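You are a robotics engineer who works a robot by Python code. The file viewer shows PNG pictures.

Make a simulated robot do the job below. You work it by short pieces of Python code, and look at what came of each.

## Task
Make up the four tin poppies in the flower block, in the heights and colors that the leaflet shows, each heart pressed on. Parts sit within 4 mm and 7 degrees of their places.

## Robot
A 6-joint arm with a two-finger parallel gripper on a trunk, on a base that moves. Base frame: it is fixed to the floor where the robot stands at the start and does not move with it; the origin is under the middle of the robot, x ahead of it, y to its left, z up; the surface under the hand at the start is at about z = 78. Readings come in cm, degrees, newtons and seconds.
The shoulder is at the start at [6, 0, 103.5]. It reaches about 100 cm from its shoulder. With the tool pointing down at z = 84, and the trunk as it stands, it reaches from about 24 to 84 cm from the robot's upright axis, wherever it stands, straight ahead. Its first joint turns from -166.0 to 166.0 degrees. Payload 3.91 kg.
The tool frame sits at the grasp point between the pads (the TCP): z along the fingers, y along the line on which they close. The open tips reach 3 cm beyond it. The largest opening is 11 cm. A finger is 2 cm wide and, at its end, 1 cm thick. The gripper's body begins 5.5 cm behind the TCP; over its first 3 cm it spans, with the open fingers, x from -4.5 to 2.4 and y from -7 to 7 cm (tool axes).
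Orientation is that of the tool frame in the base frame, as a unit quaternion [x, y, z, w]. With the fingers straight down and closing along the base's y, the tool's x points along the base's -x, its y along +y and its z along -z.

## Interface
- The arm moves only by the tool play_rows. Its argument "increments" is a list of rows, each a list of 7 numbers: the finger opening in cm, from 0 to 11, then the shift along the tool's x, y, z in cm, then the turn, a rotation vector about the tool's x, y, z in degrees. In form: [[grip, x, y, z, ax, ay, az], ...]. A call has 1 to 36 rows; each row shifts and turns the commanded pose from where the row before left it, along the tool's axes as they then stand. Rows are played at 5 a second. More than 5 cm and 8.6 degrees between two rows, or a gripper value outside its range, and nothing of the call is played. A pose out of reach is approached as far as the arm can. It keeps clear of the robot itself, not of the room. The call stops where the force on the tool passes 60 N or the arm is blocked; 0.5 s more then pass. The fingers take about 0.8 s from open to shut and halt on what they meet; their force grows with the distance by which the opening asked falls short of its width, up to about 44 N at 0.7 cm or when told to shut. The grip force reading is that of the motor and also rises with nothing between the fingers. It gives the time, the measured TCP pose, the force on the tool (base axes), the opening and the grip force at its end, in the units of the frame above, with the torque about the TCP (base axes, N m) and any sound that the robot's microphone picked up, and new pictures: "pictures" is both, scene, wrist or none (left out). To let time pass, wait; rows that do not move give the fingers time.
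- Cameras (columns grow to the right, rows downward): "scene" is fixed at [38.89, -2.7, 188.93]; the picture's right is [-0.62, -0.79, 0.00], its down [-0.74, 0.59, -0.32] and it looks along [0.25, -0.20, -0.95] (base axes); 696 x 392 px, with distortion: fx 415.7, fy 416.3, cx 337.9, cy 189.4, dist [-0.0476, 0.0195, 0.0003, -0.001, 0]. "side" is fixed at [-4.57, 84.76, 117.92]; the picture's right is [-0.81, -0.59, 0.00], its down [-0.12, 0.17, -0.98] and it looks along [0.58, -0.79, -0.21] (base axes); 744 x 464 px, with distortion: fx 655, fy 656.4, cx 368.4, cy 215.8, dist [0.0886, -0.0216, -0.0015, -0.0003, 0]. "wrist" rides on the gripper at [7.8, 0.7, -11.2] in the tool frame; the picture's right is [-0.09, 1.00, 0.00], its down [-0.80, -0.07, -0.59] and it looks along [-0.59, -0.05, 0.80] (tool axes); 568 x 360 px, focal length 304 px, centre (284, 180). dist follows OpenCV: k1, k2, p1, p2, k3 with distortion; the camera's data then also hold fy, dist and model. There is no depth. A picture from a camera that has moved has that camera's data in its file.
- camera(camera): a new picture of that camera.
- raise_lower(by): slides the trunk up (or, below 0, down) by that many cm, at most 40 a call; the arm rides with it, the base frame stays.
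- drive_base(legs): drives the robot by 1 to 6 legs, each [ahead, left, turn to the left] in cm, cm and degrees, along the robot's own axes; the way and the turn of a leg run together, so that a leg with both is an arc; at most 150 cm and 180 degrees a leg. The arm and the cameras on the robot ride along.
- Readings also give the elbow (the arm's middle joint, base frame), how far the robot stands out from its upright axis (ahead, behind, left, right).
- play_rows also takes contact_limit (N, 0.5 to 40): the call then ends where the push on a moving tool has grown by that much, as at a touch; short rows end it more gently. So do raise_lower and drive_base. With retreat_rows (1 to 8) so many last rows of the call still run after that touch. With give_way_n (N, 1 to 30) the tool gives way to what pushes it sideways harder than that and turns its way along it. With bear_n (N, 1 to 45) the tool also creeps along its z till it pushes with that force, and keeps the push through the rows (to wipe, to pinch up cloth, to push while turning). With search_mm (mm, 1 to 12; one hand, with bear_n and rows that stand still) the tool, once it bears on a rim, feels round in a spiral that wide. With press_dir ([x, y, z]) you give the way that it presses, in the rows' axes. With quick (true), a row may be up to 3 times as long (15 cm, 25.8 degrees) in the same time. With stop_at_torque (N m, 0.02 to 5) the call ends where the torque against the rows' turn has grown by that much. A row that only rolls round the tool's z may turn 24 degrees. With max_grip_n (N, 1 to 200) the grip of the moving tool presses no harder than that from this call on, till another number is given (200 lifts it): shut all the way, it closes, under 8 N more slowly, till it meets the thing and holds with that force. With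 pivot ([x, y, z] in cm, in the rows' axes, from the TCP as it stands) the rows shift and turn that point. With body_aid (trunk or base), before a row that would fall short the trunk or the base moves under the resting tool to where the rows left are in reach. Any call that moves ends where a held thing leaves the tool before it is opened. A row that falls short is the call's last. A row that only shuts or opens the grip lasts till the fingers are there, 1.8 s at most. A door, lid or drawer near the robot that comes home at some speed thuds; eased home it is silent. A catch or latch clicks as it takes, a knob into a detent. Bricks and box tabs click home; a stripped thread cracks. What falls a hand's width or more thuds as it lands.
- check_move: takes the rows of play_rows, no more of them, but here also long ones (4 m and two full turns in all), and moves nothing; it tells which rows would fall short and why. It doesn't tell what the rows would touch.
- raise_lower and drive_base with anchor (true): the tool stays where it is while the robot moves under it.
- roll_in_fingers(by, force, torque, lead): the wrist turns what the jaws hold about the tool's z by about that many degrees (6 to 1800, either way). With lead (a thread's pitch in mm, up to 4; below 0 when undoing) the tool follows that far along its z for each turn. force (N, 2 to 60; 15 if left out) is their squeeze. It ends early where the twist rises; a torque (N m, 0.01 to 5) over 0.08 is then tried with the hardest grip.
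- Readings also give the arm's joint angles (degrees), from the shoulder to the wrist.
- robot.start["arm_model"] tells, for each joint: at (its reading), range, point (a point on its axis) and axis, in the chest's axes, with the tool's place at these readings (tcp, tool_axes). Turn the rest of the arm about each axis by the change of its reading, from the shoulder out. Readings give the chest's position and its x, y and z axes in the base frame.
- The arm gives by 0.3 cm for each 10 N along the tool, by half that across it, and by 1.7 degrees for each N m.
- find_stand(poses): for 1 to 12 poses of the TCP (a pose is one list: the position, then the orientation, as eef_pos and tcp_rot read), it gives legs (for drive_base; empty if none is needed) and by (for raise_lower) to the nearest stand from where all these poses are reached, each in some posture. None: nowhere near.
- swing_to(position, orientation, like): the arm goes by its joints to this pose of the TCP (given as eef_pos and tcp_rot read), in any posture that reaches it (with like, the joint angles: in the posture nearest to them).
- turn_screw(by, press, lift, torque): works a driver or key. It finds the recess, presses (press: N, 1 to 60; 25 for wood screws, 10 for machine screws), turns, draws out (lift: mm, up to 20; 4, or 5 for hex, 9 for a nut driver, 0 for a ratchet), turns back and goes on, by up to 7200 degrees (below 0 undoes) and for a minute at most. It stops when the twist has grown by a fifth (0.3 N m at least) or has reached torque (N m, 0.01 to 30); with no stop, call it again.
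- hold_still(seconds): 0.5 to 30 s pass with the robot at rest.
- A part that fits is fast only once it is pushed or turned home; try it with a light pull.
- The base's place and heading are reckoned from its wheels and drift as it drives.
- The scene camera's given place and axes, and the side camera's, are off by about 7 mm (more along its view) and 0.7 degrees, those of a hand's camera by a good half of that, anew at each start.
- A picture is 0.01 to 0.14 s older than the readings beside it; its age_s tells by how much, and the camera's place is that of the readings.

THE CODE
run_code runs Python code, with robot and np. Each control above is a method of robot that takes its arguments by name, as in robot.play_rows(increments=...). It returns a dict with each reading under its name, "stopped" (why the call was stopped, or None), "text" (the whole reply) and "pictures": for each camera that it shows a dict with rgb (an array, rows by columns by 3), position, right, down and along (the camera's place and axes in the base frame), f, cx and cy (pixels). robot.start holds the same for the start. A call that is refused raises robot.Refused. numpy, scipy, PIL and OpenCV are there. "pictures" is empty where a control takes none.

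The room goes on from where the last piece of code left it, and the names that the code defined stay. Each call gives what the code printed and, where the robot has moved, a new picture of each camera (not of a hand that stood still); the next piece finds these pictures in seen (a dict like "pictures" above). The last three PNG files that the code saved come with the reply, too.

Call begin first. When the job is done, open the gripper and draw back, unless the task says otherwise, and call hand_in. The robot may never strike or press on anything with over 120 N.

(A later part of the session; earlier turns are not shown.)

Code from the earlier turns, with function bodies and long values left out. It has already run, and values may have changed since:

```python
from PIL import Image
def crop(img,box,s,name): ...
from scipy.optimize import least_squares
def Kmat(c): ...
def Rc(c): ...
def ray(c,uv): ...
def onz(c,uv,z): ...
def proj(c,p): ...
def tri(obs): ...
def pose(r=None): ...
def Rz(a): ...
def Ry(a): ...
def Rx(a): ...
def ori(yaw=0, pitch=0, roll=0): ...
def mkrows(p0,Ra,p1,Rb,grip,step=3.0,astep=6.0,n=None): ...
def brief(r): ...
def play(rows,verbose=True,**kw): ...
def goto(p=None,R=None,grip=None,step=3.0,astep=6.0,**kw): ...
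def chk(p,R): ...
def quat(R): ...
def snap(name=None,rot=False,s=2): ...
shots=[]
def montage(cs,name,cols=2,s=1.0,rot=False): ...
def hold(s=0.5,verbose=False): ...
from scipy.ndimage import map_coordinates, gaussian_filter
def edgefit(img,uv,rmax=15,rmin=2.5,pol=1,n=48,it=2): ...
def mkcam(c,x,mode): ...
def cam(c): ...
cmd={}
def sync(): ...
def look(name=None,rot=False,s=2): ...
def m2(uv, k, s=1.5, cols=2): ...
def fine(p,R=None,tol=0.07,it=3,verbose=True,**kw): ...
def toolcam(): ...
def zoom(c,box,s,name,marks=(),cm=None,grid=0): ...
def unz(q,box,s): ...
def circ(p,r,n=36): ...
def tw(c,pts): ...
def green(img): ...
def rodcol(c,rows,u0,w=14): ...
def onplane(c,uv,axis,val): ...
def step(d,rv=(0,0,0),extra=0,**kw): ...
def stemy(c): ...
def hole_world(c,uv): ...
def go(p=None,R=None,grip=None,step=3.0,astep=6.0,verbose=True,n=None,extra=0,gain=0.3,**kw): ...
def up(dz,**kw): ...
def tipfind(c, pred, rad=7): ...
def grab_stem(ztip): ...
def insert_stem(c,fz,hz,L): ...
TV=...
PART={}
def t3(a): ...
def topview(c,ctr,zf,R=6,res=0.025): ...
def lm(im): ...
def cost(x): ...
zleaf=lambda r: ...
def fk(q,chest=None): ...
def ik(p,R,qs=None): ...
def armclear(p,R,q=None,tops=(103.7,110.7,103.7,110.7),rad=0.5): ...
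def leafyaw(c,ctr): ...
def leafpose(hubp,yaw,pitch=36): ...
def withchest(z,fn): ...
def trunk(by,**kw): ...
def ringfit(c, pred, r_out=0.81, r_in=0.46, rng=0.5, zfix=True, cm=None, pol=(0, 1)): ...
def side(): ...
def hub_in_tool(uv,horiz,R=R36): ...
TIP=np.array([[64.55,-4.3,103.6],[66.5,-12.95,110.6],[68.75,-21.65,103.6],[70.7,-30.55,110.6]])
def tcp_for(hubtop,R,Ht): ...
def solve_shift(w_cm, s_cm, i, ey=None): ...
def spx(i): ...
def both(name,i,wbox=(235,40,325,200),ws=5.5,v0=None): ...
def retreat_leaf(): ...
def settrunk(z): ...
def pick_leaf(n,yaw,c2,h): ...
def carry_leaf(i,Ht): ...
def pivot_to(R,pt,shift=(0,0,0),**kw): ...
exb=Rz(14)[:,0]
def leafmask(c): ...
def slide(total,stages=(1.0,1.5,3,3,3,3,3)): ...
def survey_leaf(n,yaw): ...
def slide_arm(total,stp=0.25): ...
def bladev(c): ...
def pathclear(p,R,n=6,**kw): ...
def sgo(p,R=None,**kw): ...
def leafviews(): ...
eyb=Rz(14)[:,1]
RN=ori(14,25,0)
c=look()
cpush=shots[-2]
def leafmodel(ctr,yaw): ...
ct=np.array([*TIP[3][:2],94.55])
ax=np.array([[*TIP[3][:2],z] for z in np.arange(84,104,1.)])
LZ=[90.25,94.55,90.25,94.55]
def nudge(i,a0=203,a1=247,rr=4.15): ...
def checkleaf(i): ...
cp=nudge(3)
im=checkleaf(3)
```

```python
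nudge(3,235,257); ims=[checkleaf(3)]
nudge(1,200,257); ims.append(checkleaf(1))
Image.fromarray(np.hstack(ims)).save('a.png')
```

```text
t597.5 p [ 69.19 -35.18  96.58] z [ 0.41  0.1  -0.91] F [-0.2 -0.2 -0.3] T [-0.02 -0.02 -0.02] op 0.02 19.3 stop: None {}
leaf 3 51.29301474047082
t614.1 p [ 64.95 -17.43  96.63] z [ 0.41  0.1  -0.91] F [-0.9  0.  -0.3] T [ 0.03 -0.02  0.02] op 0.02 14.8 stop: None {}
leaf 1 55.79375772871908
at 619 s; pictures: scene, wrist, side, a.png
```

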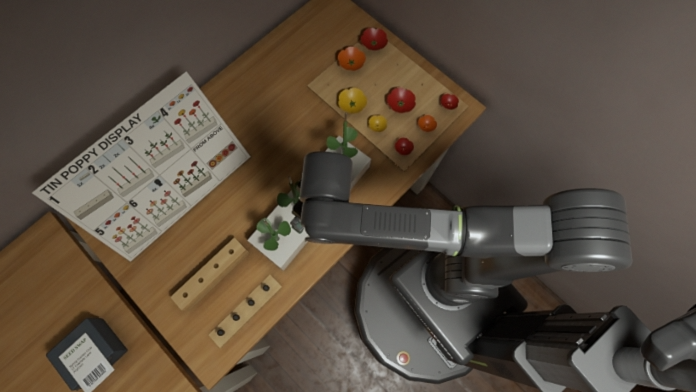

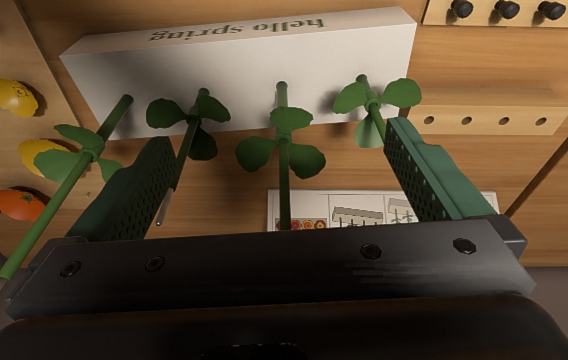

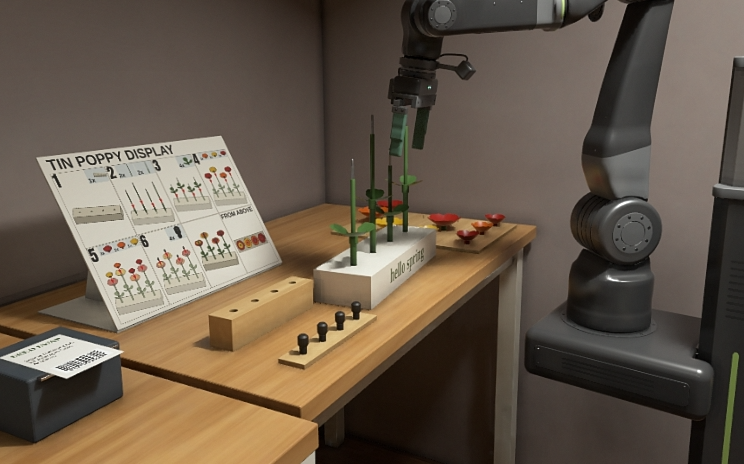

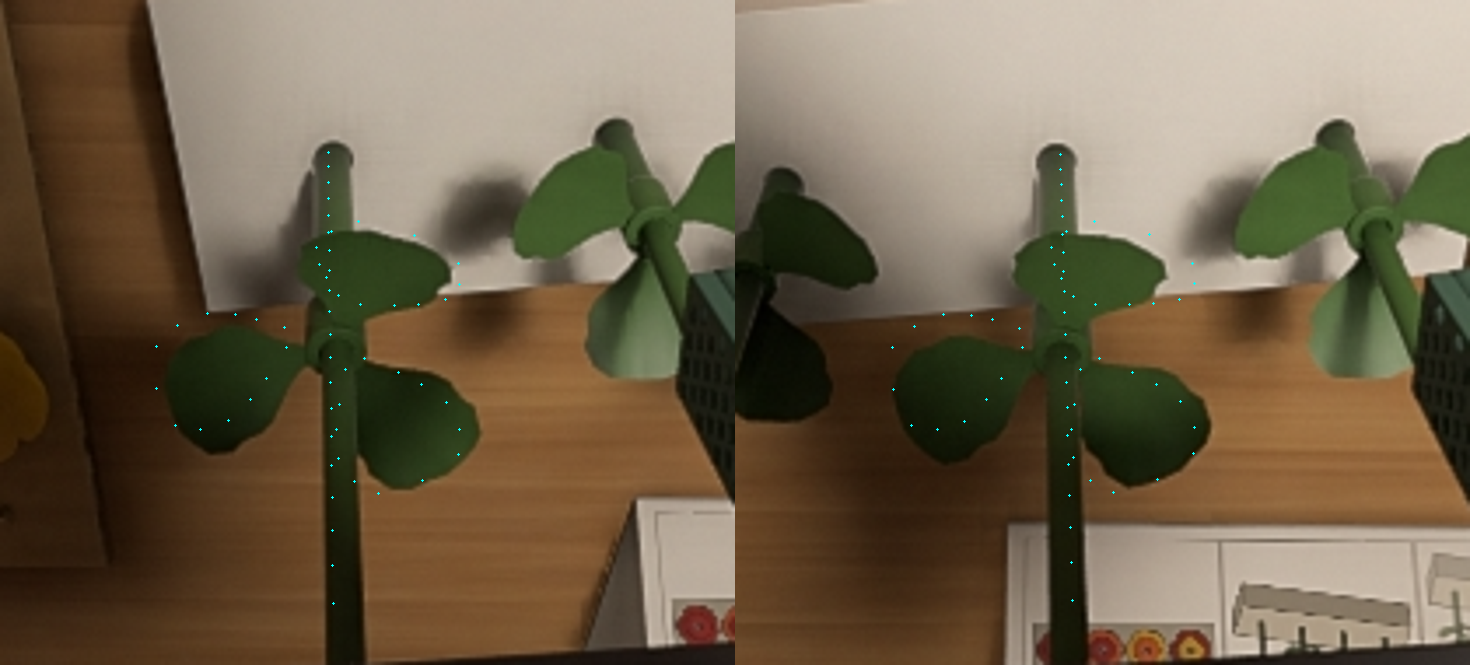

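```python
def nudge_back(i,yend):
    base=np.array([*TIP[i][:2],LZ[i]+2.15])-exb*(2.9+1.75)
    ps=base+eyb*(-2.6); pe=base+eyb*(yend-1.05)
    sgo([*(ps[:2]-exb[:2]*3),104],RN,grip=0,verbose=False,max_grip_n=10); sgo(ps-exb*1.5,RN,verbose=False,contact_limit=4); go(ps,RN,verbose=False)
    go(pe,RN,step=0.1,contact_limit=3); go(cmd['p']-eyb*0.7,step=0.3,verbose=False); go(cmd['p']-exb*3,step=1,verbose=False); go([*(cmd['p'][:2]-exb[:2]*1),104],verbose=False)
ims=[]
nudge(0,200,251); ims.append(checkleaf(0))
nudge_back(1,0.0); ims.append(checkleaf(1))
nudge(2,200,251); ims.append(checkleaf(2))
nudge_back(3,0.0); ims.append(checkleaf(3))
Image.fromarray(np.vstack([np.hstack(ims[:2]),np.hstack(ims[2:])])).resize((1100,995)).save('a.png')
```

```text
t632.0 p [62.51 -8.93 92.29] z [ 0.41  0.1  -0.91] F [-0.5  0.2 -1.1] T [ 0.01 -0.01 -0.05] op 0.0 9.3 stop: None {}
leaf 0 50.403519700475506
t648 p [ 62.34 -15.25  96.64] err [ 0.1  -0.16 -0.06] [-0.19  0.07  0.08] F [ 1.1 -0.3  0.8] op 0.0 8.3  
leaf 1 43.16349730755241
t666.5 p [ 66.72 -25.99  92.56] z [ 0.41  0.1  -0.91] F [-0.3 -0.4  0.8] T [-0.03 -0.03 -0.03] op 0.01 9.7 stop: None {}
leaf 2 55.36182104482645
t682 p [ 66.39 -32.65  96.81] err [-0.05  0.04  0.11] [ 0.1   0.36 -0.32] F [-0.5  0.8  0.3] op 0.01 18.5  
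leaf 3 44.29948413582938
at 687 s; pictures: scene, wrist, side, a.png
```

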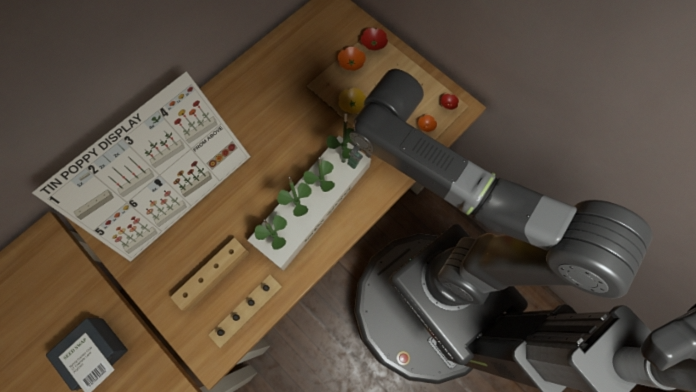

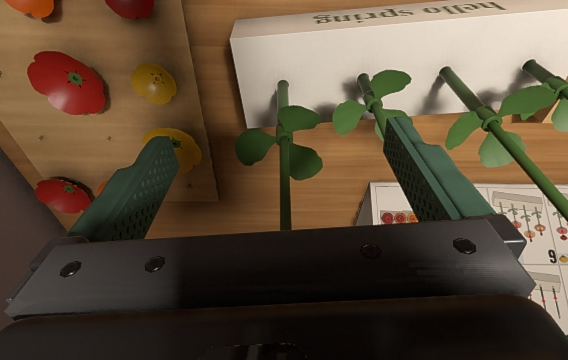

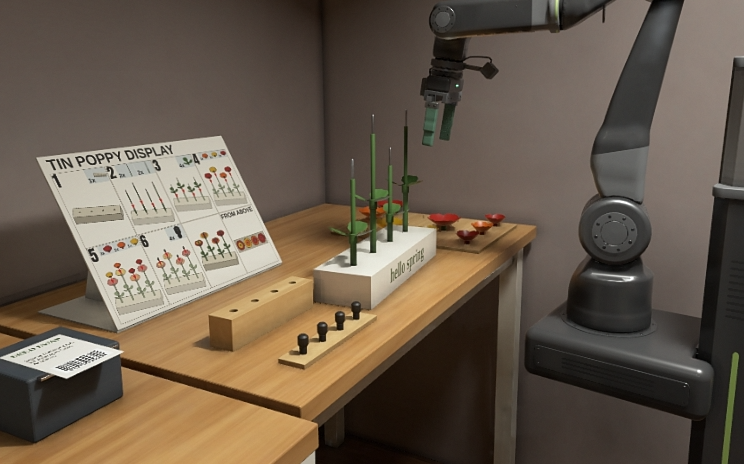

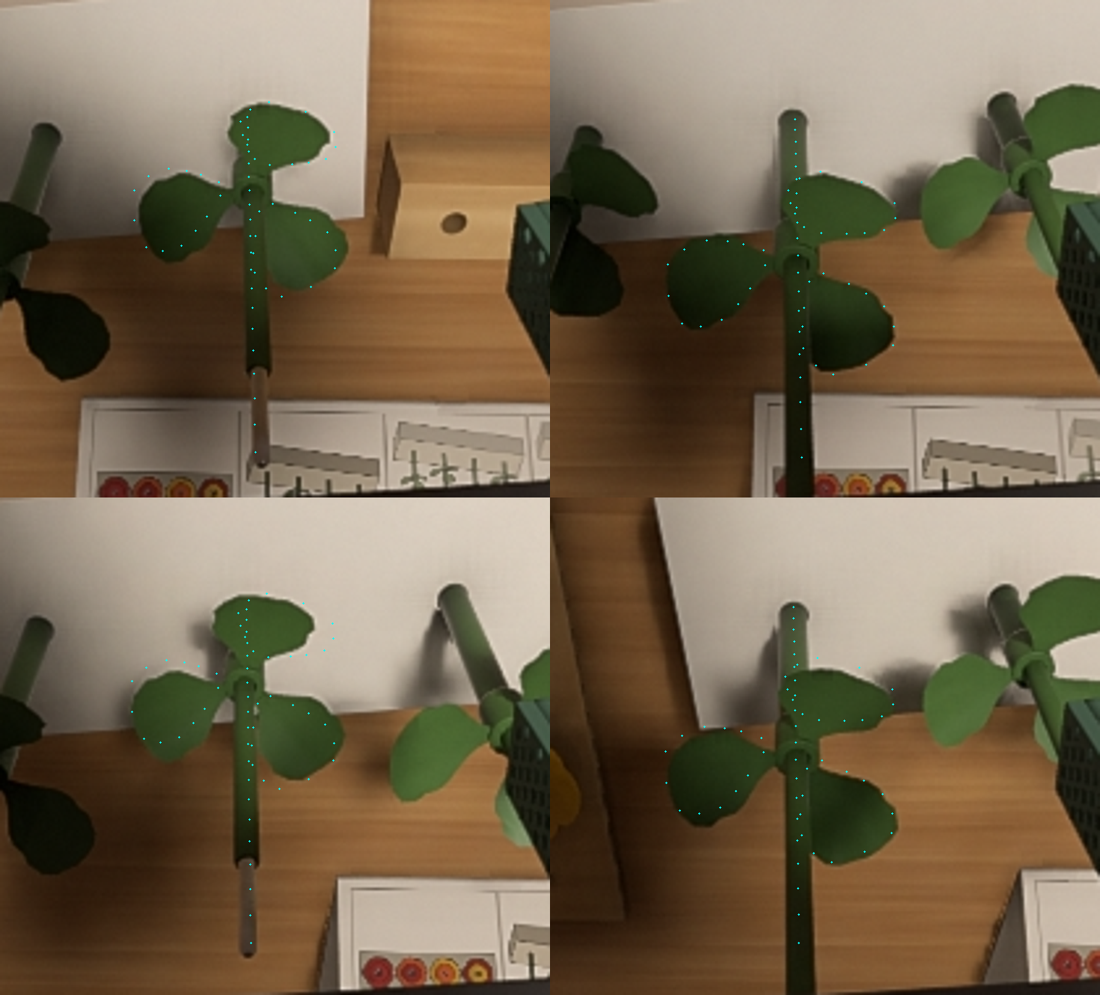

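```python
nudge_back(2,0.0); checkleaf(2)
nudge_back(0,0.0); checkleaf(0)
sgo([56,-8,112],ori(14,8,0),verbose=False); sgo([58,-52,112],ori(7,8,0),verbose=False); settrunk(97)
CV=[]
for p,R in [([70,-56,100],ori(7,0,0)),([76,-56,88.5],ori(7,0,0)),([72.5,-56,87],ori(7,30,0)),([66,-57.3,88],ori(7,0,0)),([63,-57.5,86],ori(7,30,0)),([69,-57,89],ori(7,-20,0))]:
    sgo(p,R,verbose=False); CV.append(look())
ims=[zoom(c,(170,0,390,190),2.5,None) for c in CV]
Image.fromarray(np.vstack([np.hstack(ims[:3]),np.hstack(ims[3:])])).save('a.png')
```

```text
t699 p [ 64.58 -23.69  92.22] err [ 0.09  0.1  -0.18] [0.15 0.22 0.05] F [ 0.1 -1.   0.2] op 0.01 16.2  
leaf 2 38.570733270714136
t716 p [60.31 -6.44 92.48] err [0.02 0.   0.08] [-0.08  0.08  0.11] F [-0.1  0.8  0. ] op 0.0 11.9  
leaf 0 41.24702447484052
trunk 6.8 p [ 57.88 -52.06 118.54] err [-0.11 -0.04 -0.19] F [0.1, 0.6, 0.2] chest [23.06, -35.27, 97.09]
at 742 s; pictures: scene, wrist, side, a.png
```

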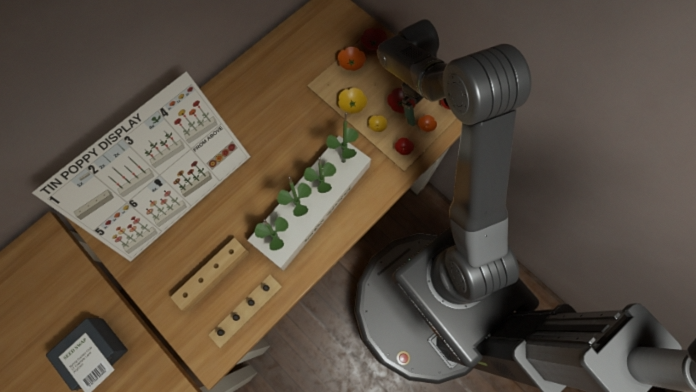

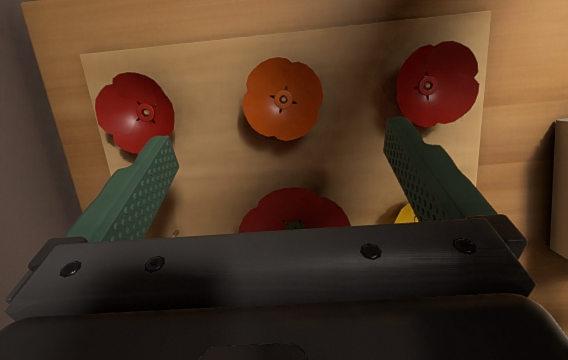

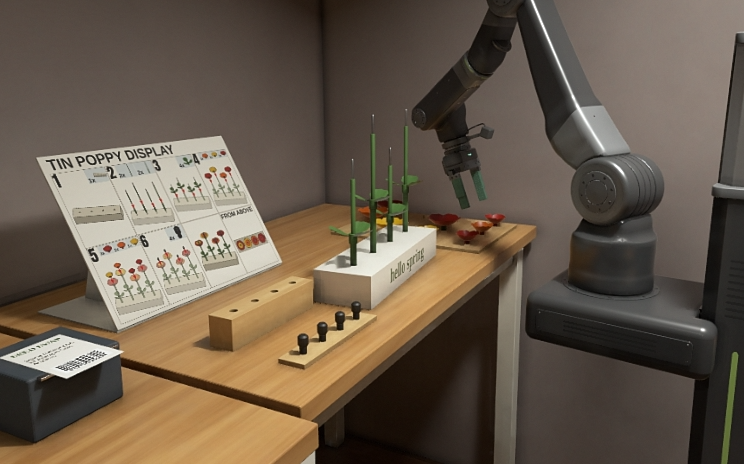

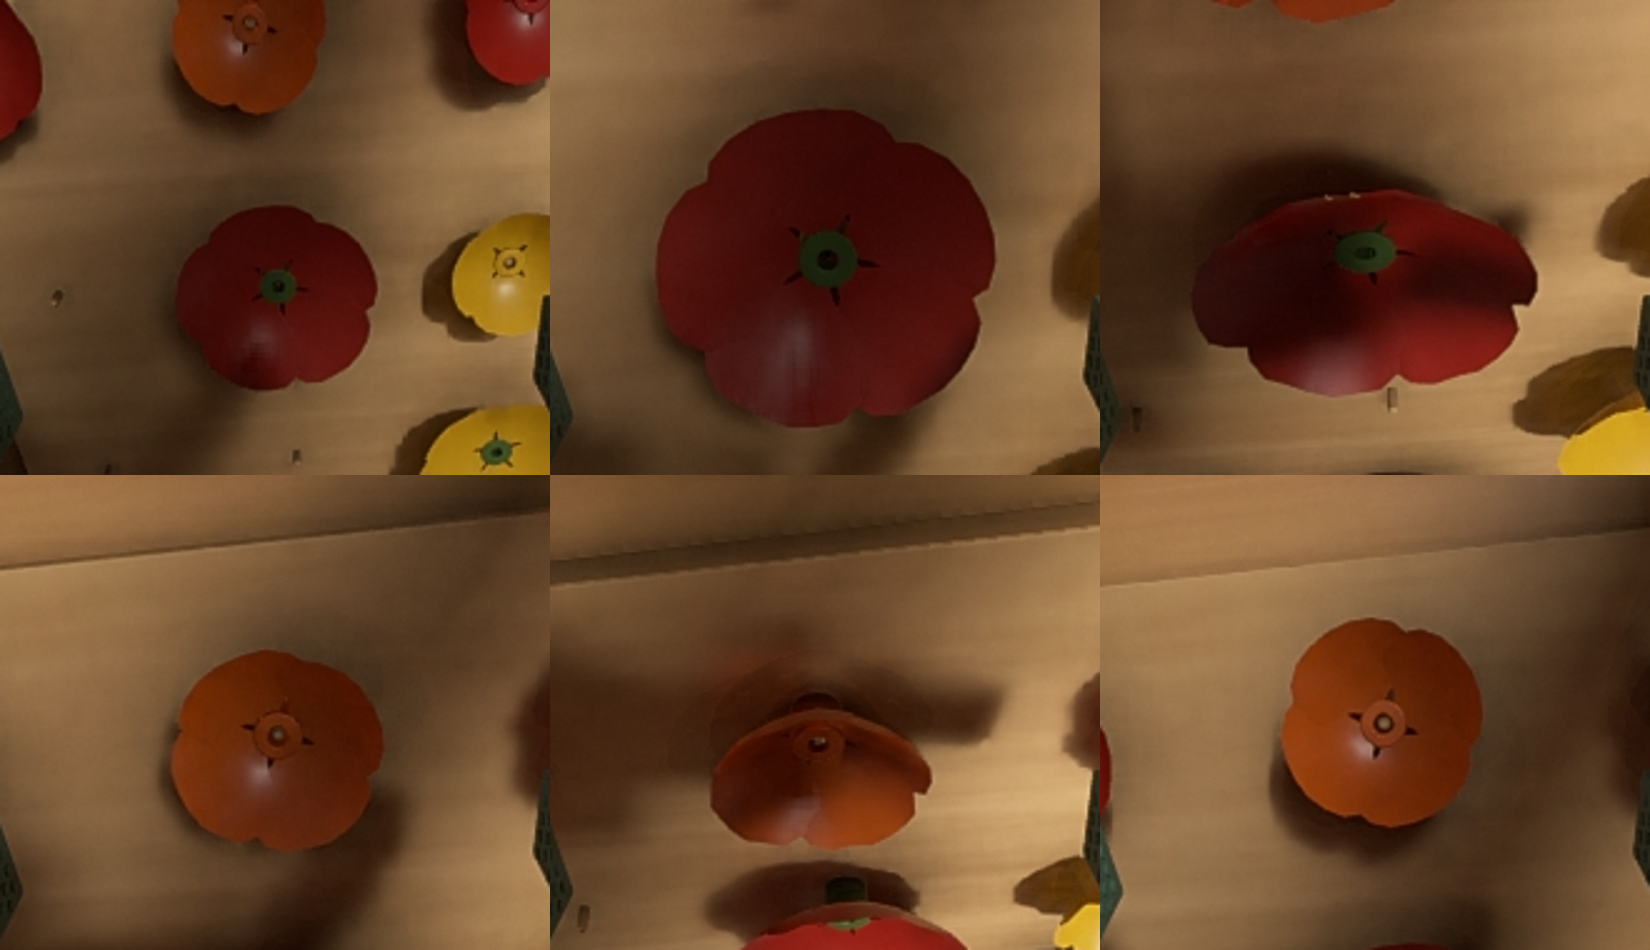

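```python
def mz(q,k): return unz(np.array(q)-[550*(k%3),475*(k//3)],(170,0),2.5)
hL,e=tri([(cam(CV[k]),mz(q,k)) for k,q in {0:(278,286),1:(828,259),2:(1365,252)}.items()]); print('large hub',hL,e)
hS,e=tri([(cam(CV[k]),mz(q,k)) for k,q in {0:(250,23),3:(278,735),4:(819,744),5:(1384,723)}.items()]); print('small hub',hS,e)
for nm,h,dd in [('L',hL,[{0:(316,221),1:(896,143)},{0:(368,312),1:(972,298),2:(1513,305)},{0:(296,379),1:(858,408),2:(1398,375)},{0:(209,243),1:(707,181)},{1:(705,350),2:(1248,347)}]),('S',hS,[{3:(369,776),4:(914,793),5:(1472,749)},{3:(258,838),4:(805,838),5:(1363,815)},{3:(180,730),5:(1292,702)},{3:(301,660),5:(1405,631)}])]:
    for d_ in dd:
        p,e=tri([(cam(CV[k]),mz(q,k)) for k,q in d_.items()]); d=p-h; print(nm,d,np.hypot(*d[:2]).round(2),np.degrees(np.arctan2(d[1],d[0])).round(0),np.abs(e).max())
def redness(img):
    a=img.astype(float)+2; return 1-a[...,2]/a[...,0]*0-np.minimum(a[...,1],a[...,2])/a[...,0]
def cupmask(img,col):
    a=img.astype(float)+2
    if col=='red': return (0.42-a[...,1]/a[...,0])/0.15
    if col=='orange': return np.minimum((0.50-a[...,1]/a[...,0])/0.08,(0.3-a[...,2]/a[...,0])/0.1)
    return np.minimum((0.24-a[...,2]/a[...,0])/0.08,(a[...,1]/a[...,0]-0.60)/0.05)
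def outline(c,ctr,dz,col,r0,r1):
    k=cam(c); g=gaussian_filter(np.clip(cupmask(c['rgb'],col),-1,1),0.7); A=np.radians(np.arange(0,360,3.)); rs=np.arange(r0,r1,0.02); out=[]
    for a in A:
        u=proj(k,np.c_[ctr[0]+rs*np.cos(a),ctr[1]+rs*np.sin(a),rs*0+ctr[2]+dz]); v=map_coordinates(g,[u[:,1],u[:,0]],order=1); out.append(rs[np.argmin(np.gradient(v))])
    return A,np.array(out)
for dz in (1.8,2.0,2.2,2.4):
    print('L',dz,[(np.percentile(r,[10,50,90]),(2*r*np.cos(A-.12)).mean().round(2)) for A,r in [outline(CV[k],hL,dz,'red',3,5) for k in (0,1,2)]])
for dz in (1.5,1.7,1.9,2.1):
    print('S',dz,[(np.percentile(r,[10,50,90]),(2*r*np.cos(A-.12)).mean().round(2)) for A,r in [outline(CV[k],hS,dz,'orange',1.8,3.3) for k in (3,4,5)]])
Image.fromarray(np.hstack([zoom(CV[1],(255,78,305,128),12,None,[circ(hL,0.3),circ(hL,0.8)]),zoom(CV[5],(258,74,308,124),12,None,[circ(hS,0.3),circ(hS,0.62)])])).save('a.png')
```

```text
large hub [ 75.97 -55.8   80.25] [array([-0.1,  0.6]), array([-0.3, -0.8]), array([ 0.5, -0.1])]
small hub [ 65.96 -57.14  79.97] [array([0.4, 0.6]), array([ 0.1, -0.9]), array([-1. ,  0.4]), array([ 0.2, -0.1])]
L [-3.06  1.51  0.2 ] 3.41 154.0 0.8
L [0.36 3.8  1.41] 3.82 85.0 0.8
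L [3.71 1.   1.57] 3.85 15.0 0.7
L [-2.19 -2.93  0.91] 3.66 -127.0 0.7
L [ 2.11 -3.21  1.56] 3.84 -57.0 0.4
S [0.58 2.43 1.09] 2.5 77.0 0.8
S [ 2.49 -0.39  1.24] 2.52 -9.0 1.5
S [-0.44 -2.46  1.2 ] 2.5 -100.0 0.0
S [-2.34  0.46  1.32] 2.39 169.0 0.1
L 1.8 [(array([3.92, 4.16, 4.24]), np.float64(-0.02)), (array([3.88, 4.12, 4.32]), np.float64(0.11)), (array([3.66, 4.15, 4.36]), np.float64(-0.1))]
L 2.0 [(array([3.84, 4.12, 4.24]), np.float64(-0.11)), (array([3.88, 4.12, 4.2 ]), np.float64(0.02)), (array([3.52, 4.14, 4.34]), np.float64(-0.34))]
L 2.2 [(array([3.76, 4.04, 4.28]), np.float64(-0.22)), (array([3.8 , 4.08, 4.16]), np.float64(-0.07)), (array([3.38, 3.91, 4.48]), np.float64(-0.58))]
L 2.4 [(array([3.7 , 4.02, 4.32]), np.float64(-0.31)), (array([3.76, 4.  , 4.18]), np.float64(-0.16)), (array([3.04, 3.7 , 4.66]), np.float64(-0.83))]
S 1.5 [(array([2.54, 2.63, 2.9 ]), np.float64(0.12)), (array([2.32, 2.68, 2.88]), np.float64(-0.15)), (array([2.52, 2.66, 2.92]), np.float64(0.16))]
S 1.7 [(array([2.52, 2.64, 2.82]), np.float64(0.03)), (array([2.22, 2.51, 3.06]), np.float64(-0.43)), (array([2.48, 2.62, 2.9 ]), np.float64(0.16))]
S 1.9 [(array([2.48, 2.66, 2.74]), np.float64(-0.06)), (array([1.86, 2.36, 3.24]), np.float64(-0.66)), (array([2.46, 2.6 , 2.86]), np.float64(0.16))]
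S 2.1 [(array([2.36, 2.62, 2.74]), np.float64(-0.15)), (array([1.82, 2.51, 3.28]), np.float64(-0.48)), (array([2.44, 2.58, 2.82]), np.float64(0.16))]
at 742 s; pictures: a.png
```

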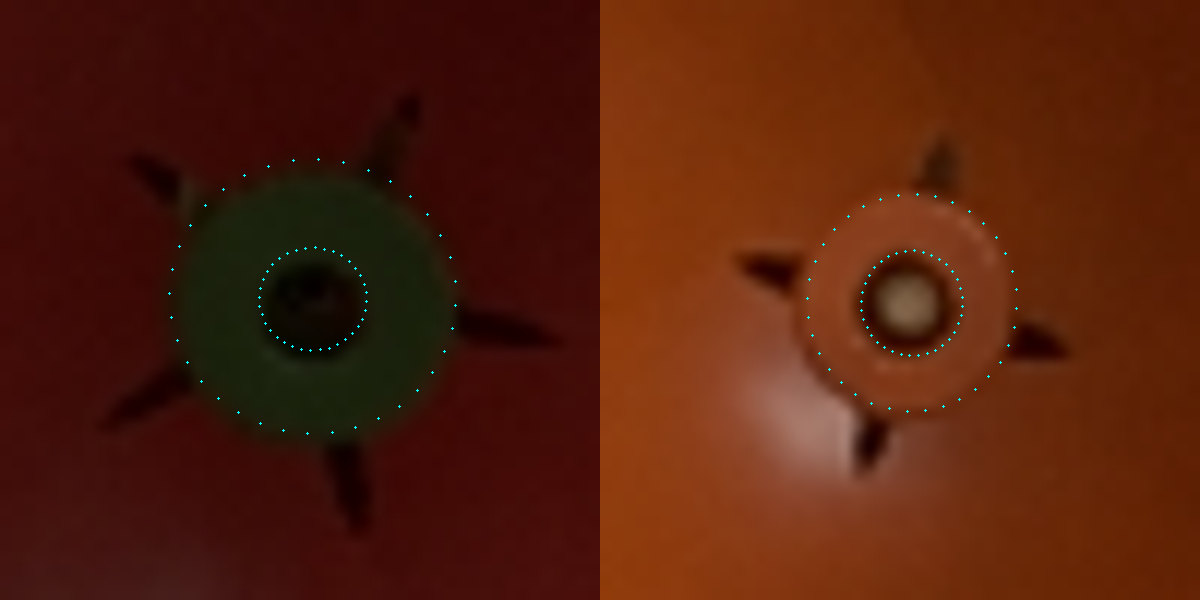

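```python
COL={'R1':'red','R2':'red','O':'orange','Y':'yellow','r1':'red','r2':'red','o':'orange','y':'yellow'}
def cupfit(c,ctr,n):
    big=n[0].isupper(); ctr=np.array([ctr[0],ctr[1],80.25 if big else 79.95]); m=5 if big else 4
    for it in range(3):
        A,r=outline(c,ctr,1.8 if big else 1.45,COL[n],*((3.2,4.9) if big else (2.0,3.3)))
        M=np.c_[A*0+1,np.cos(A),np.sin(A),np.cos(m*A),np.sin(m*A),np.cos(2*m*A),np.sin(2*m*A)]
        s=least_squares(lambda x:M@x-r,np.r_[np.median(r),np.zeros(6)],loss='cauchy',f_scale=0.06); x=s.x; ctr=ctr+[x[1],x[2],0]
    petal=np.degrees(np.arctan2(x[4],x[3]))/m
    return ctr,petal,x[0],np.median(np.abs(s.fun))
for n,c in [('R2',CV[0]),('R2',CV[1]),('O',TV[2]),('O',TV[3]),('R1',TV[3]),('R1',TV[2]),('Y',TV[0]),('y',TV[0]),('o',CV[3]),('o',CV[5]),('r1',CV[5]),('r2',CV[5])]:
    p0=PART.get(n,np.array([64.6,-47.1,80])) if n!='Y' else np.array([84.9,-44.3,80]); p0=np.array([74.9,-45.8,80]) if n=='y' else p0
    ctr,pet,r0,e=cupfit(c,p0,n); print(n,ctr,round(pet,1),round(r0,2),round(e,3)); PART[n]=ctr; PART[n+'_pet']=pet
def cuppose(n,yaw,pitch,zt=1.6):
    R=ori(yaw,pitch,0); dz=1.8 if n[0].isupper() else 1.45
    return PART[n]+[0,0,dz]-R[:,2]*zt,R
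for n in ('R2','O','Y','R1'):
    for k in (-1,0,1,2):
        yaw=((PART[n+'_pet']+90+36)%72-36)+72*k-72*0
        p,R=cuppose(n,yaw,30); a=withchest(90,lambda:armclear(p,R,[20,50,0,90,0,30,-yaw]))
        fing=[PART[n]+Rz(yaw)@np.array([b,s*5.9,0]) for b in(-2.5,-1,0.8) for s in(-1,1)]
        gap=min(np.linalg.norm((f-PART[m])[:2])-(4.15 if m[0].isupper() else 2.66) for f in fing for m in COL if m!=n)
        print(n,round(yaw),a,'gap',round(gap,1),'wrist y',(p-R[:,2]*20.5)[1].round(1))
```

```text
R2 [ 75.97 -55.85  80.25] -22.0 4.11 0.03
R2 [ 76.09 -55.81  80.25] -21.7 4.13 0.024
O [ 95.85 -53.31  80.25] 31.6 4.2 0.063
O [ 95.87 -53.24  80.25] 33.1 4.17 0.049
R1 [ 97.2  -63.09  80.25] -9.8 4.12 0.038
R1 [ 97.2  -63.16  80.25] -9.4 4.14 0.047
Y [ 84.28 -44.49  80.25] 13.1 4.03 0.08
y [ 74.39 -45.83  79.95] 10.2 2.57 0.037
o [ 66.13 -57.17  79.95] 35.5 2.69 0.051
o [ 66.11 -57.21  79.95] 33.3 2.69 0.044
r1 [ 67.41 -67.18  79.95] -7.1 2.63 0.027
r2 [ 64.65 -47.27  79.95] -27.9 2.66 0.033
R2 -76 (array([  7.,  36.,   0., 102., -46.,  41., 104.]), np.float64(0.0), {'fore': 4.2, 'wr': 4.2, 'w2': 9.8, 'body': 18.1, 'back': 14.0, 'cam': 6.9}) gap 1.5 wrist y -45.1
R2 -4 (array([ 20.,  30.,   0.,  99.,  21.,  23., -34.]), np.float64(0.0), {'fore': 13.5, 'wr': 14.0, 'w2': 19.9, 'body': 17.4, 'back': 18.4, 'cam': 20.9}) gap 1.3 wrist y -55.1
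R2 68 (array([  30.,   41.,    0.,   77.,   32.,   70., -111.]), np.float64(0.0), {'fore': 19.7, 'wr': 26.4, 'w2': 27.4, 'body': 21.9, 'back': 23.2, 'cam': 31.1}) gap 1.1 wrist y -66.1
R2 140 (array([  20.,   52.,    0.,   61.,   10.,   96., -162.]), np.float64(0.0), {'fore': 13.7, 'wr': 25.5, 'w2': 27.0, 'body': 21.2, 'back': 22.6, 'cam': 31.1}) gap 3.5 wrist y -62.9
O -93 (array([  1.,  60.,   0.,  52., -32.,  72., 103.]), np.float64(0.0), {'fore': 0.2, 'wr': 19.5, 'w2': 22.9, 'body': 23.2, 'back': 21.9, 'cam': 23.6}) gap 4.2 wrist y -42.2
O -21 (array([  8.,  48.,   0.,  73., -13.,  31.,  23.]), np.float64(0.0), {'fore': 4.9, 'wr': 13.6, 'w2': 18.7, 'body': 24.2, 'back': 20.5, 'cam': 15.2}) gap 0.8 wrist y -49.3
O 51 (array([ 19.,  55.,   0.,  50.,  31.,  67., -80.]), np.float64(0.0), {'fore': 12.8, 'wr': 27.9, 'w2': 29.9, 'body': 26.1, 'back': 27.2, 'cam': 31.3}) gap 0.4 wrist y -61.8
O 123 (array([  16.,   77.,    0.,    7.,   22.,  118., -132.]), np.float64(0.0), {'fore': 11.2, 'wr': 36.0, 'w2': 36.0, 'body': 31.8, 'back': 32.9, 'cam': 40.5}) gap 2.6 wrist y -62.5
Y -41 (array([ -3.,  37.,   0.,  99., -45.,  29.,  82.]), np.float64(0.0), {'fore': -3.1, 'wr': -2.8, 'w2': 3.3, 'body': 11.5, 'back': 7.4, 'cam': 0.3}) gap 1.7 wrist y -37.3
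Y 31 (array([ 11.,  37.,   0.,  85.,  32.,  39., -64.]), np.float64(0.0), {'fore': 7.5, 'wr': 10.6, 'w2': 14.1, 'body': 11.3, 'back': 12.3, 'cam': 15.3}) gap 4.3 wrist y -50.2
Y 103 (array([  14.,   50.,    0.,   61.,   27.,   84., -123.]), np.float64(0.0), {'fore': 9.1, 'wr': 21.0, 'w2': 21.0, 'body': 16.0, 'back': 17.2, 'cam': 25.0}) gap 1.4 wrist y -55.3
Y 175 (array([   3.,   58.,    0.,   50.,    1.,  102., -178.]), np.float64(0.0), {'fore': 1.6, 'wr': 20.5, 'w2': 20.4, 'body': 14.7, 'back': 16.1, 'cam': 24.5}) gap 4.7 wrist y -45.4
R1 -63 (array([ 11.,  57.,   0.,  58., -31.,  50.,  69.]), np.float64(0.0), {'fore': 7.2, 'wr': 21.4, 'w2': 26.1, 'body': 33.3, 'back': 29.2, 'cam': 23.1}) gap 3.3 wrist y -53.3
R1 9 (array([ 22.,  54.,   0.,  54.,  20.,  47., -41.]), np.float64(0.0), {'fore': 14.6, 'wr': 28.6, 'w2': 32.5, 'body': 31.8, 'back': 31.2, 'cam': 32.3}) gap 0.0 wrist y -64.8
R1 81 (array([  26.,   74.,    0.,   12.,   29.,  102., -102.]), np.float64(0.0), {'fore': 18.1, 'wr': 41.2, 'w2': 42.2, 'body': 36.1, 'back': 37.6, 'cam': 44.9}) gap 5.1 wrist y -74.1
R1 153 (array([  18.,   88.,    0.,  -16.,    6.,  128., -168.]), np.float64(3.72), {'fore': 13.9, 'wr': 38.6, 'w2': 39.9, 'body': 38.7, 'back': 40.0, 'cam': 48.2}) gap 1.3 wrist y -68.2
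at 742 s; pictures: none, as the robot has not moved
```

```python
def hubfit(c,pred,r=0.78,rng=0.5):
    k=cam(c); a=c['rgb'].astype(float)+3; g=gaussian_filter(np.clip((a[...,1]-a[...,0])/a.sum(2),-0.12,0.12),0.6)
    def score(p):
        A=proj(k,circ(p,r+0.08)); B=proj(k,circ(p,r-0.08)); return (map_coordinates(g,[B[:,1],B[:,0]],order=1)-map_coordinates(g,[A[:,1],A[:,0]],order=1)).mean()
    p=np.array(pred,float)
    for stp,n in ((rng/6,6),(0.02,4)):
        G=[p+[i*stp,j*stp,0] for i in range(-n,n+1) for j in range(-n,n+1)]; sc=[score(q) for q in G]; p=G[int(np.argmax(sc))]
    return p,max(sc)
def survey_big(n,yaw,pitch=10):
    Rv=ori(yaw,pitch,0); pv=PART[n]+[0,0,9]-Rz(yaw)[:,0]*1.5
    sgo(pv+[0,0,6],Rv,grip=8.9,verbose=False); sgo(pv,Rv,verbose=False)
    c=look(); h,s_=hubfit(c,PART[n],rng=0.9); ctr,pet,r0,e=cupfit(c,h,n); y=pet+90; y+=72*round((yaw-y)/72); print(n,h,round(s_,3),ctr,'yaw',y,r0,e)
    PART[n]=(h+ctr)/2; return c,y
def pick_big(n,yaw):
    ex,ey=Rz(yaw)[:,0],Rz(yaw)[:,1]; p,R=cuppose(n,yaw,30); p=p-ey*0.08
    sgo(p+[0,0,3.0],R,verbose=False); c2=look(); h,s_=hubfit(c2,PART[n]); lat=(h-c2['tp'])@ey-0.08; print('lat',lat,s_,h)
    assert abs(lat)<0.45; step(ey*lat)
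    r=go([*cmd['p'][:2],p[2]],step=0.3,contact_limit=3); assert not r['stopped']
    c1=look(); go(grip=0,extra=4,max_grip_n=8); hold(0.6); cg=look()
    rel=(PART[n]-(cg['tp']+cmd['p'])/2)@Rz(yaw); print('rel',rel)
    r=up(1.0,step=0.2,contact_limit=5); assert not r['stopped']; r=up(3,step=0.5,contact_limit=4); assert not r['stopped']
    c=look(); Image.fromarray(np.vstack([zoom(x,(150,70,420,200),3,None) for x in (c1,cg,c)])).save('a.png')
    return rel
sgo([72,-56,97],ori(0,10,0),verbose=False); settrunk(90)
c,yc=survey_big('R2',-4); rel=pick_big('R2',yc)
```

```text
trunk -6.9 p [ 71.99 -55.99  90.16] err [-0.    0.06  0.01] F [0.1, -0.2, -0.2] chest [23.04, -35.39, 90.14] 
R2 [ 75.79 -55.83  80.25] 0.122 [ 75.85 -55.85  80.25] yaw -3.418023044462444 4.135725061184597 0.025016831764154368
lat -0.04287412999570769 0.14514181219496972 [ 75.99 -55.82  80.25]
t753 p [ 74.93 -55.82  83.56] err [-0.09  0.09  0.12] [ 0.2  -0.04 -0.08] F [-0.2 -0.7 -0.4] op 8.9 0.1  
t755 p [ 74.97 -55.84  83.58] err [-0.02  0.04  0.11] [ 0.09  0.1  -0.11] F [-0.7 -0.4  0.2] op 8.17 6.5  
rel [ 0.84  0.07 -3.28]
t758 p [ 75.05 -55.77  84.41] err [ 0.06  0.11 -0.06] [ 0.2   0.1  -0.08] F [-0.1 -0.6  0.5] op 8.17 6.8  
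t759 p [ 75.06 -55.78  87.39] err [ 0.07  0.1  -0.08] [ 0.09  0.1  -0.11] F [0.3 0.1 0.2] op 8.17 6.8
at 760 s; pictures: scene, wrist, side, a.png
```

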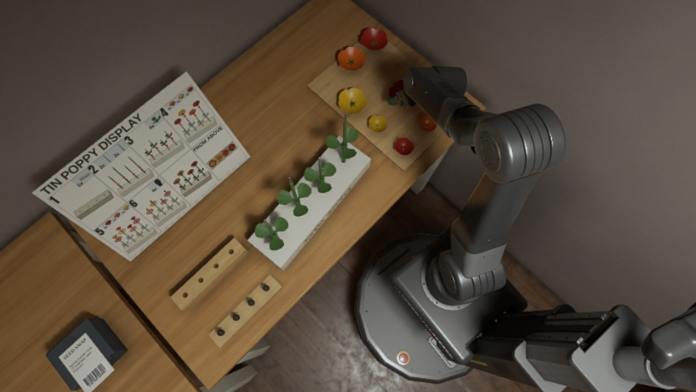

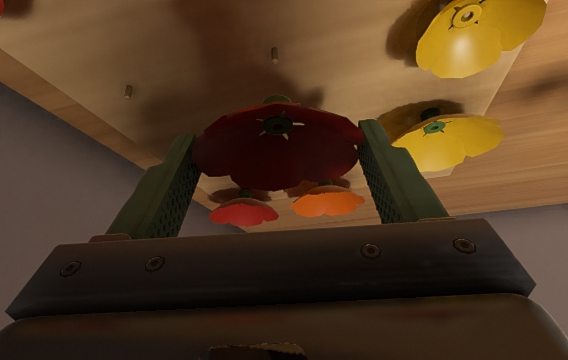

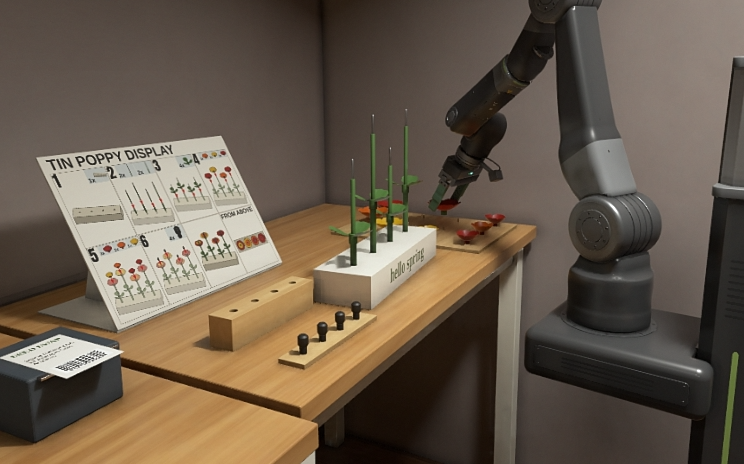

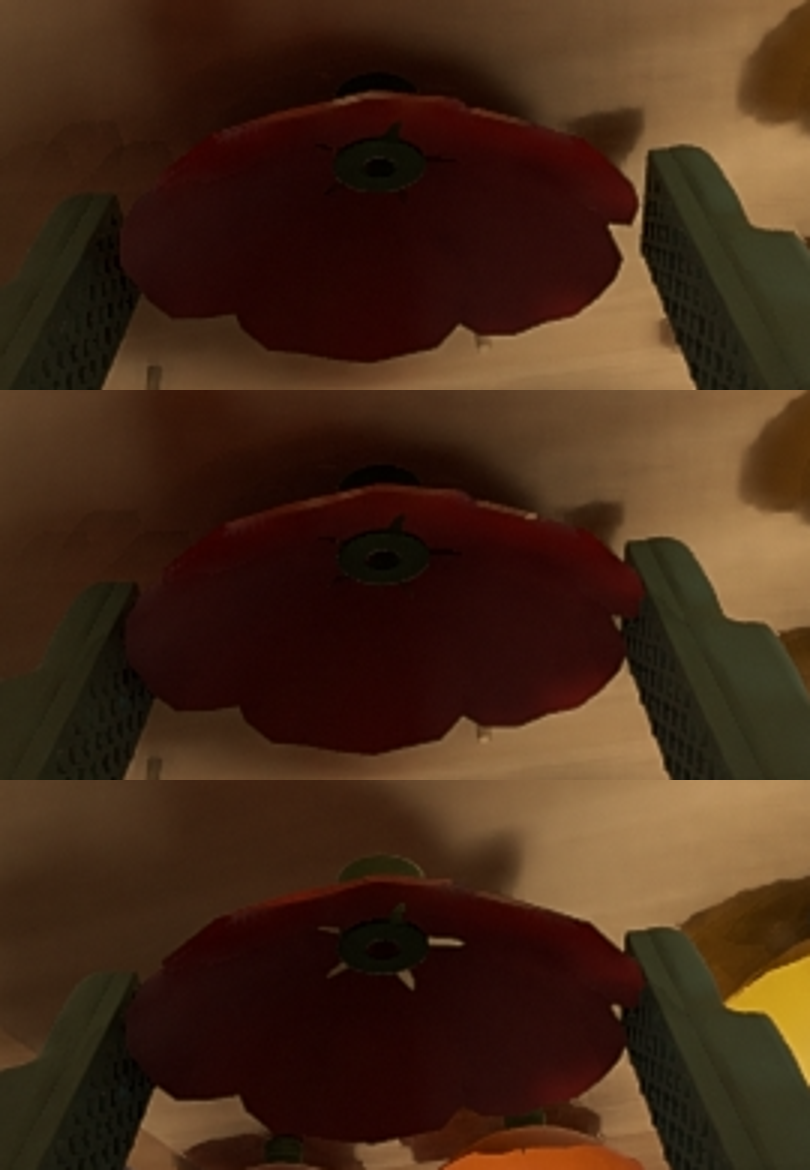

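```python
RC=ori(14,30,0)
TIP[:,2]=[103.3,110.3,103.3,110.3]; TIP[1,:2]=[66.75,-12.95]; TIP[3,:2]=[71.0,-30.45]; TIP[0,:2]=[64.7,-4.2]; TIP[2,:2]=[68.85,-21.7]
def carry_cup(i,rel,hub_len=1.5,R=RC,yaw=14,gap=1.0,ztr=119.5):
    up(8,verbose=False); settrunk(103.5); sgo([*cmd['p'][:2],ztr],verbose=False)
    pa=TIP[i]+[0,0,hub_len+gap]-Rz(yaw)@rel; print(armclear(pa,R,[-30,10,0,100,-20,40,30]))
    sgo([72,-50,ztr],R,verbose=False,astep=5)
    sgo([pa[0],pa[1],ztr],R,step=2.5,verbose=False); go(pa,R,step=1.5,contact_limit=3)
carry_cup(0,rel); c,d=both('a.png',0,wbox=(235,20,325,180))
```

```text
trunk 13.4 p [ 74.98 -55.91 108.72] err [-0.01 -0.07 -0.07] F [-0.7, -0.1, -0.8] chest [23.15, -35.4, 103.4] 
(array([-57.,  16.,   0., 104., -31.,  42.,  63.]), np.float64(0.0), {'fore': 18.4, 'wr': 16.0, 'w2': 10.4, 'body': 4.4, 'back': 7.6, 'cam': 11.2})
t775 p [ 63.97  -4.36 108.99] err [ 0.06  0.11 -0.09] [-0.13 -0.13 -0.13] F [ 0.1  0.2 -0.4] op 8.16 6.8
at 776 s; pictures: scene, wrist, side, a.png
```

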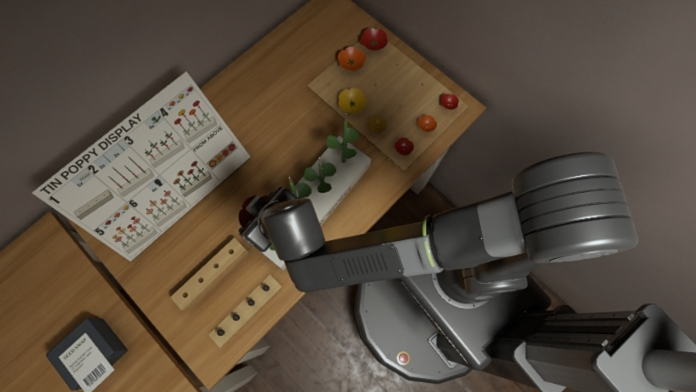

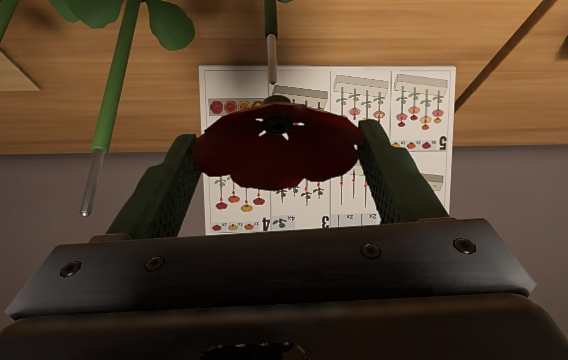

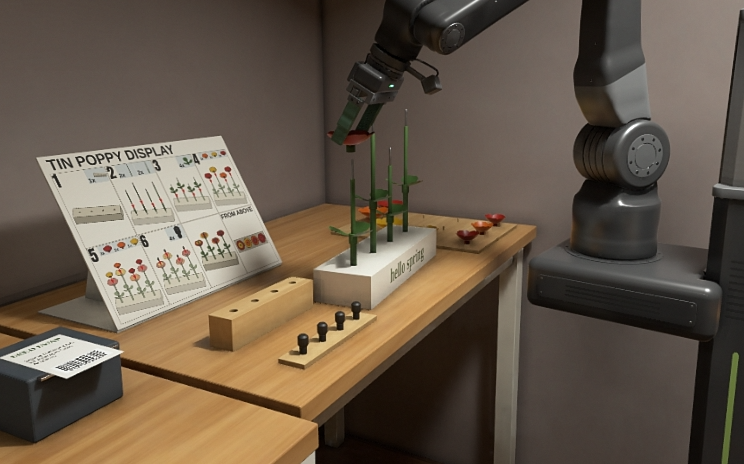

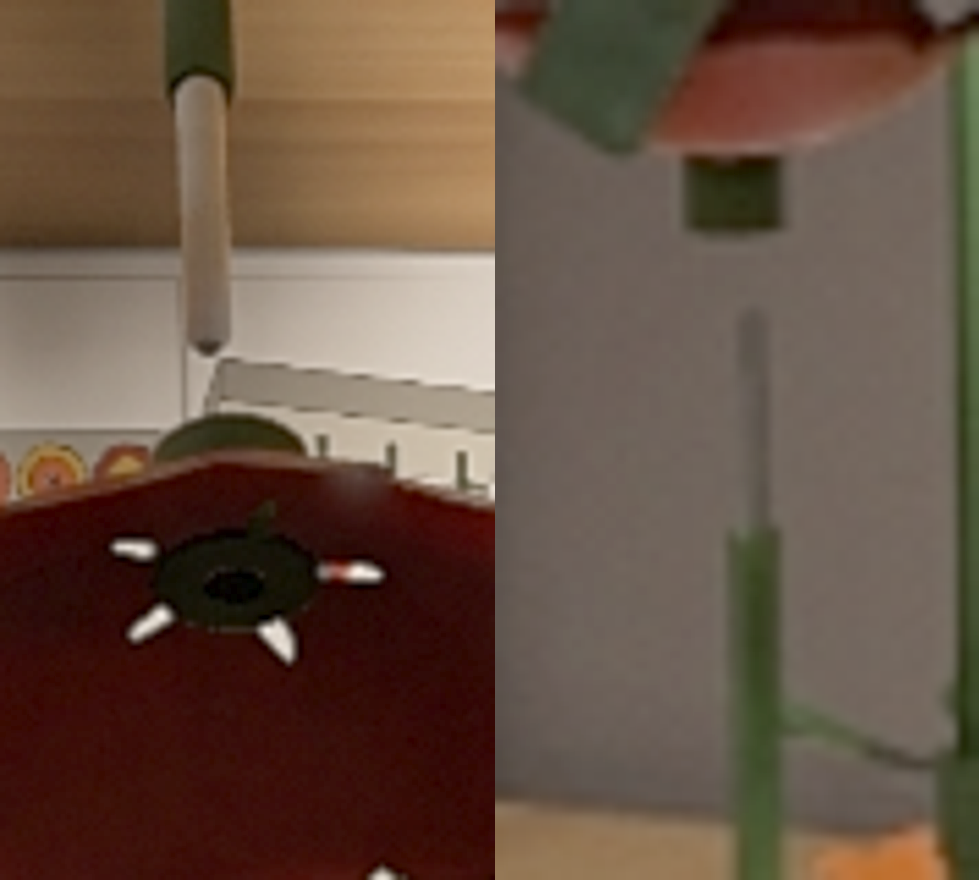

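```python
WB=(235,20,325,180)
step([*solve_shift(-0.18,1.73*spx(0),0),0]); trunk(-0.9,contact_limit=3); c,d=both('a.png',0,wbox=WB)
```

```text
trunk -0.9 p [ 63.73  -4.59 108.09] err [ 0.    0.08 -0.06] F [0.5, 0.5, -0.7] chest [23.01, -35.26, 102.73]
at 778 s; pictures: scene, wrist, side, a.png
```

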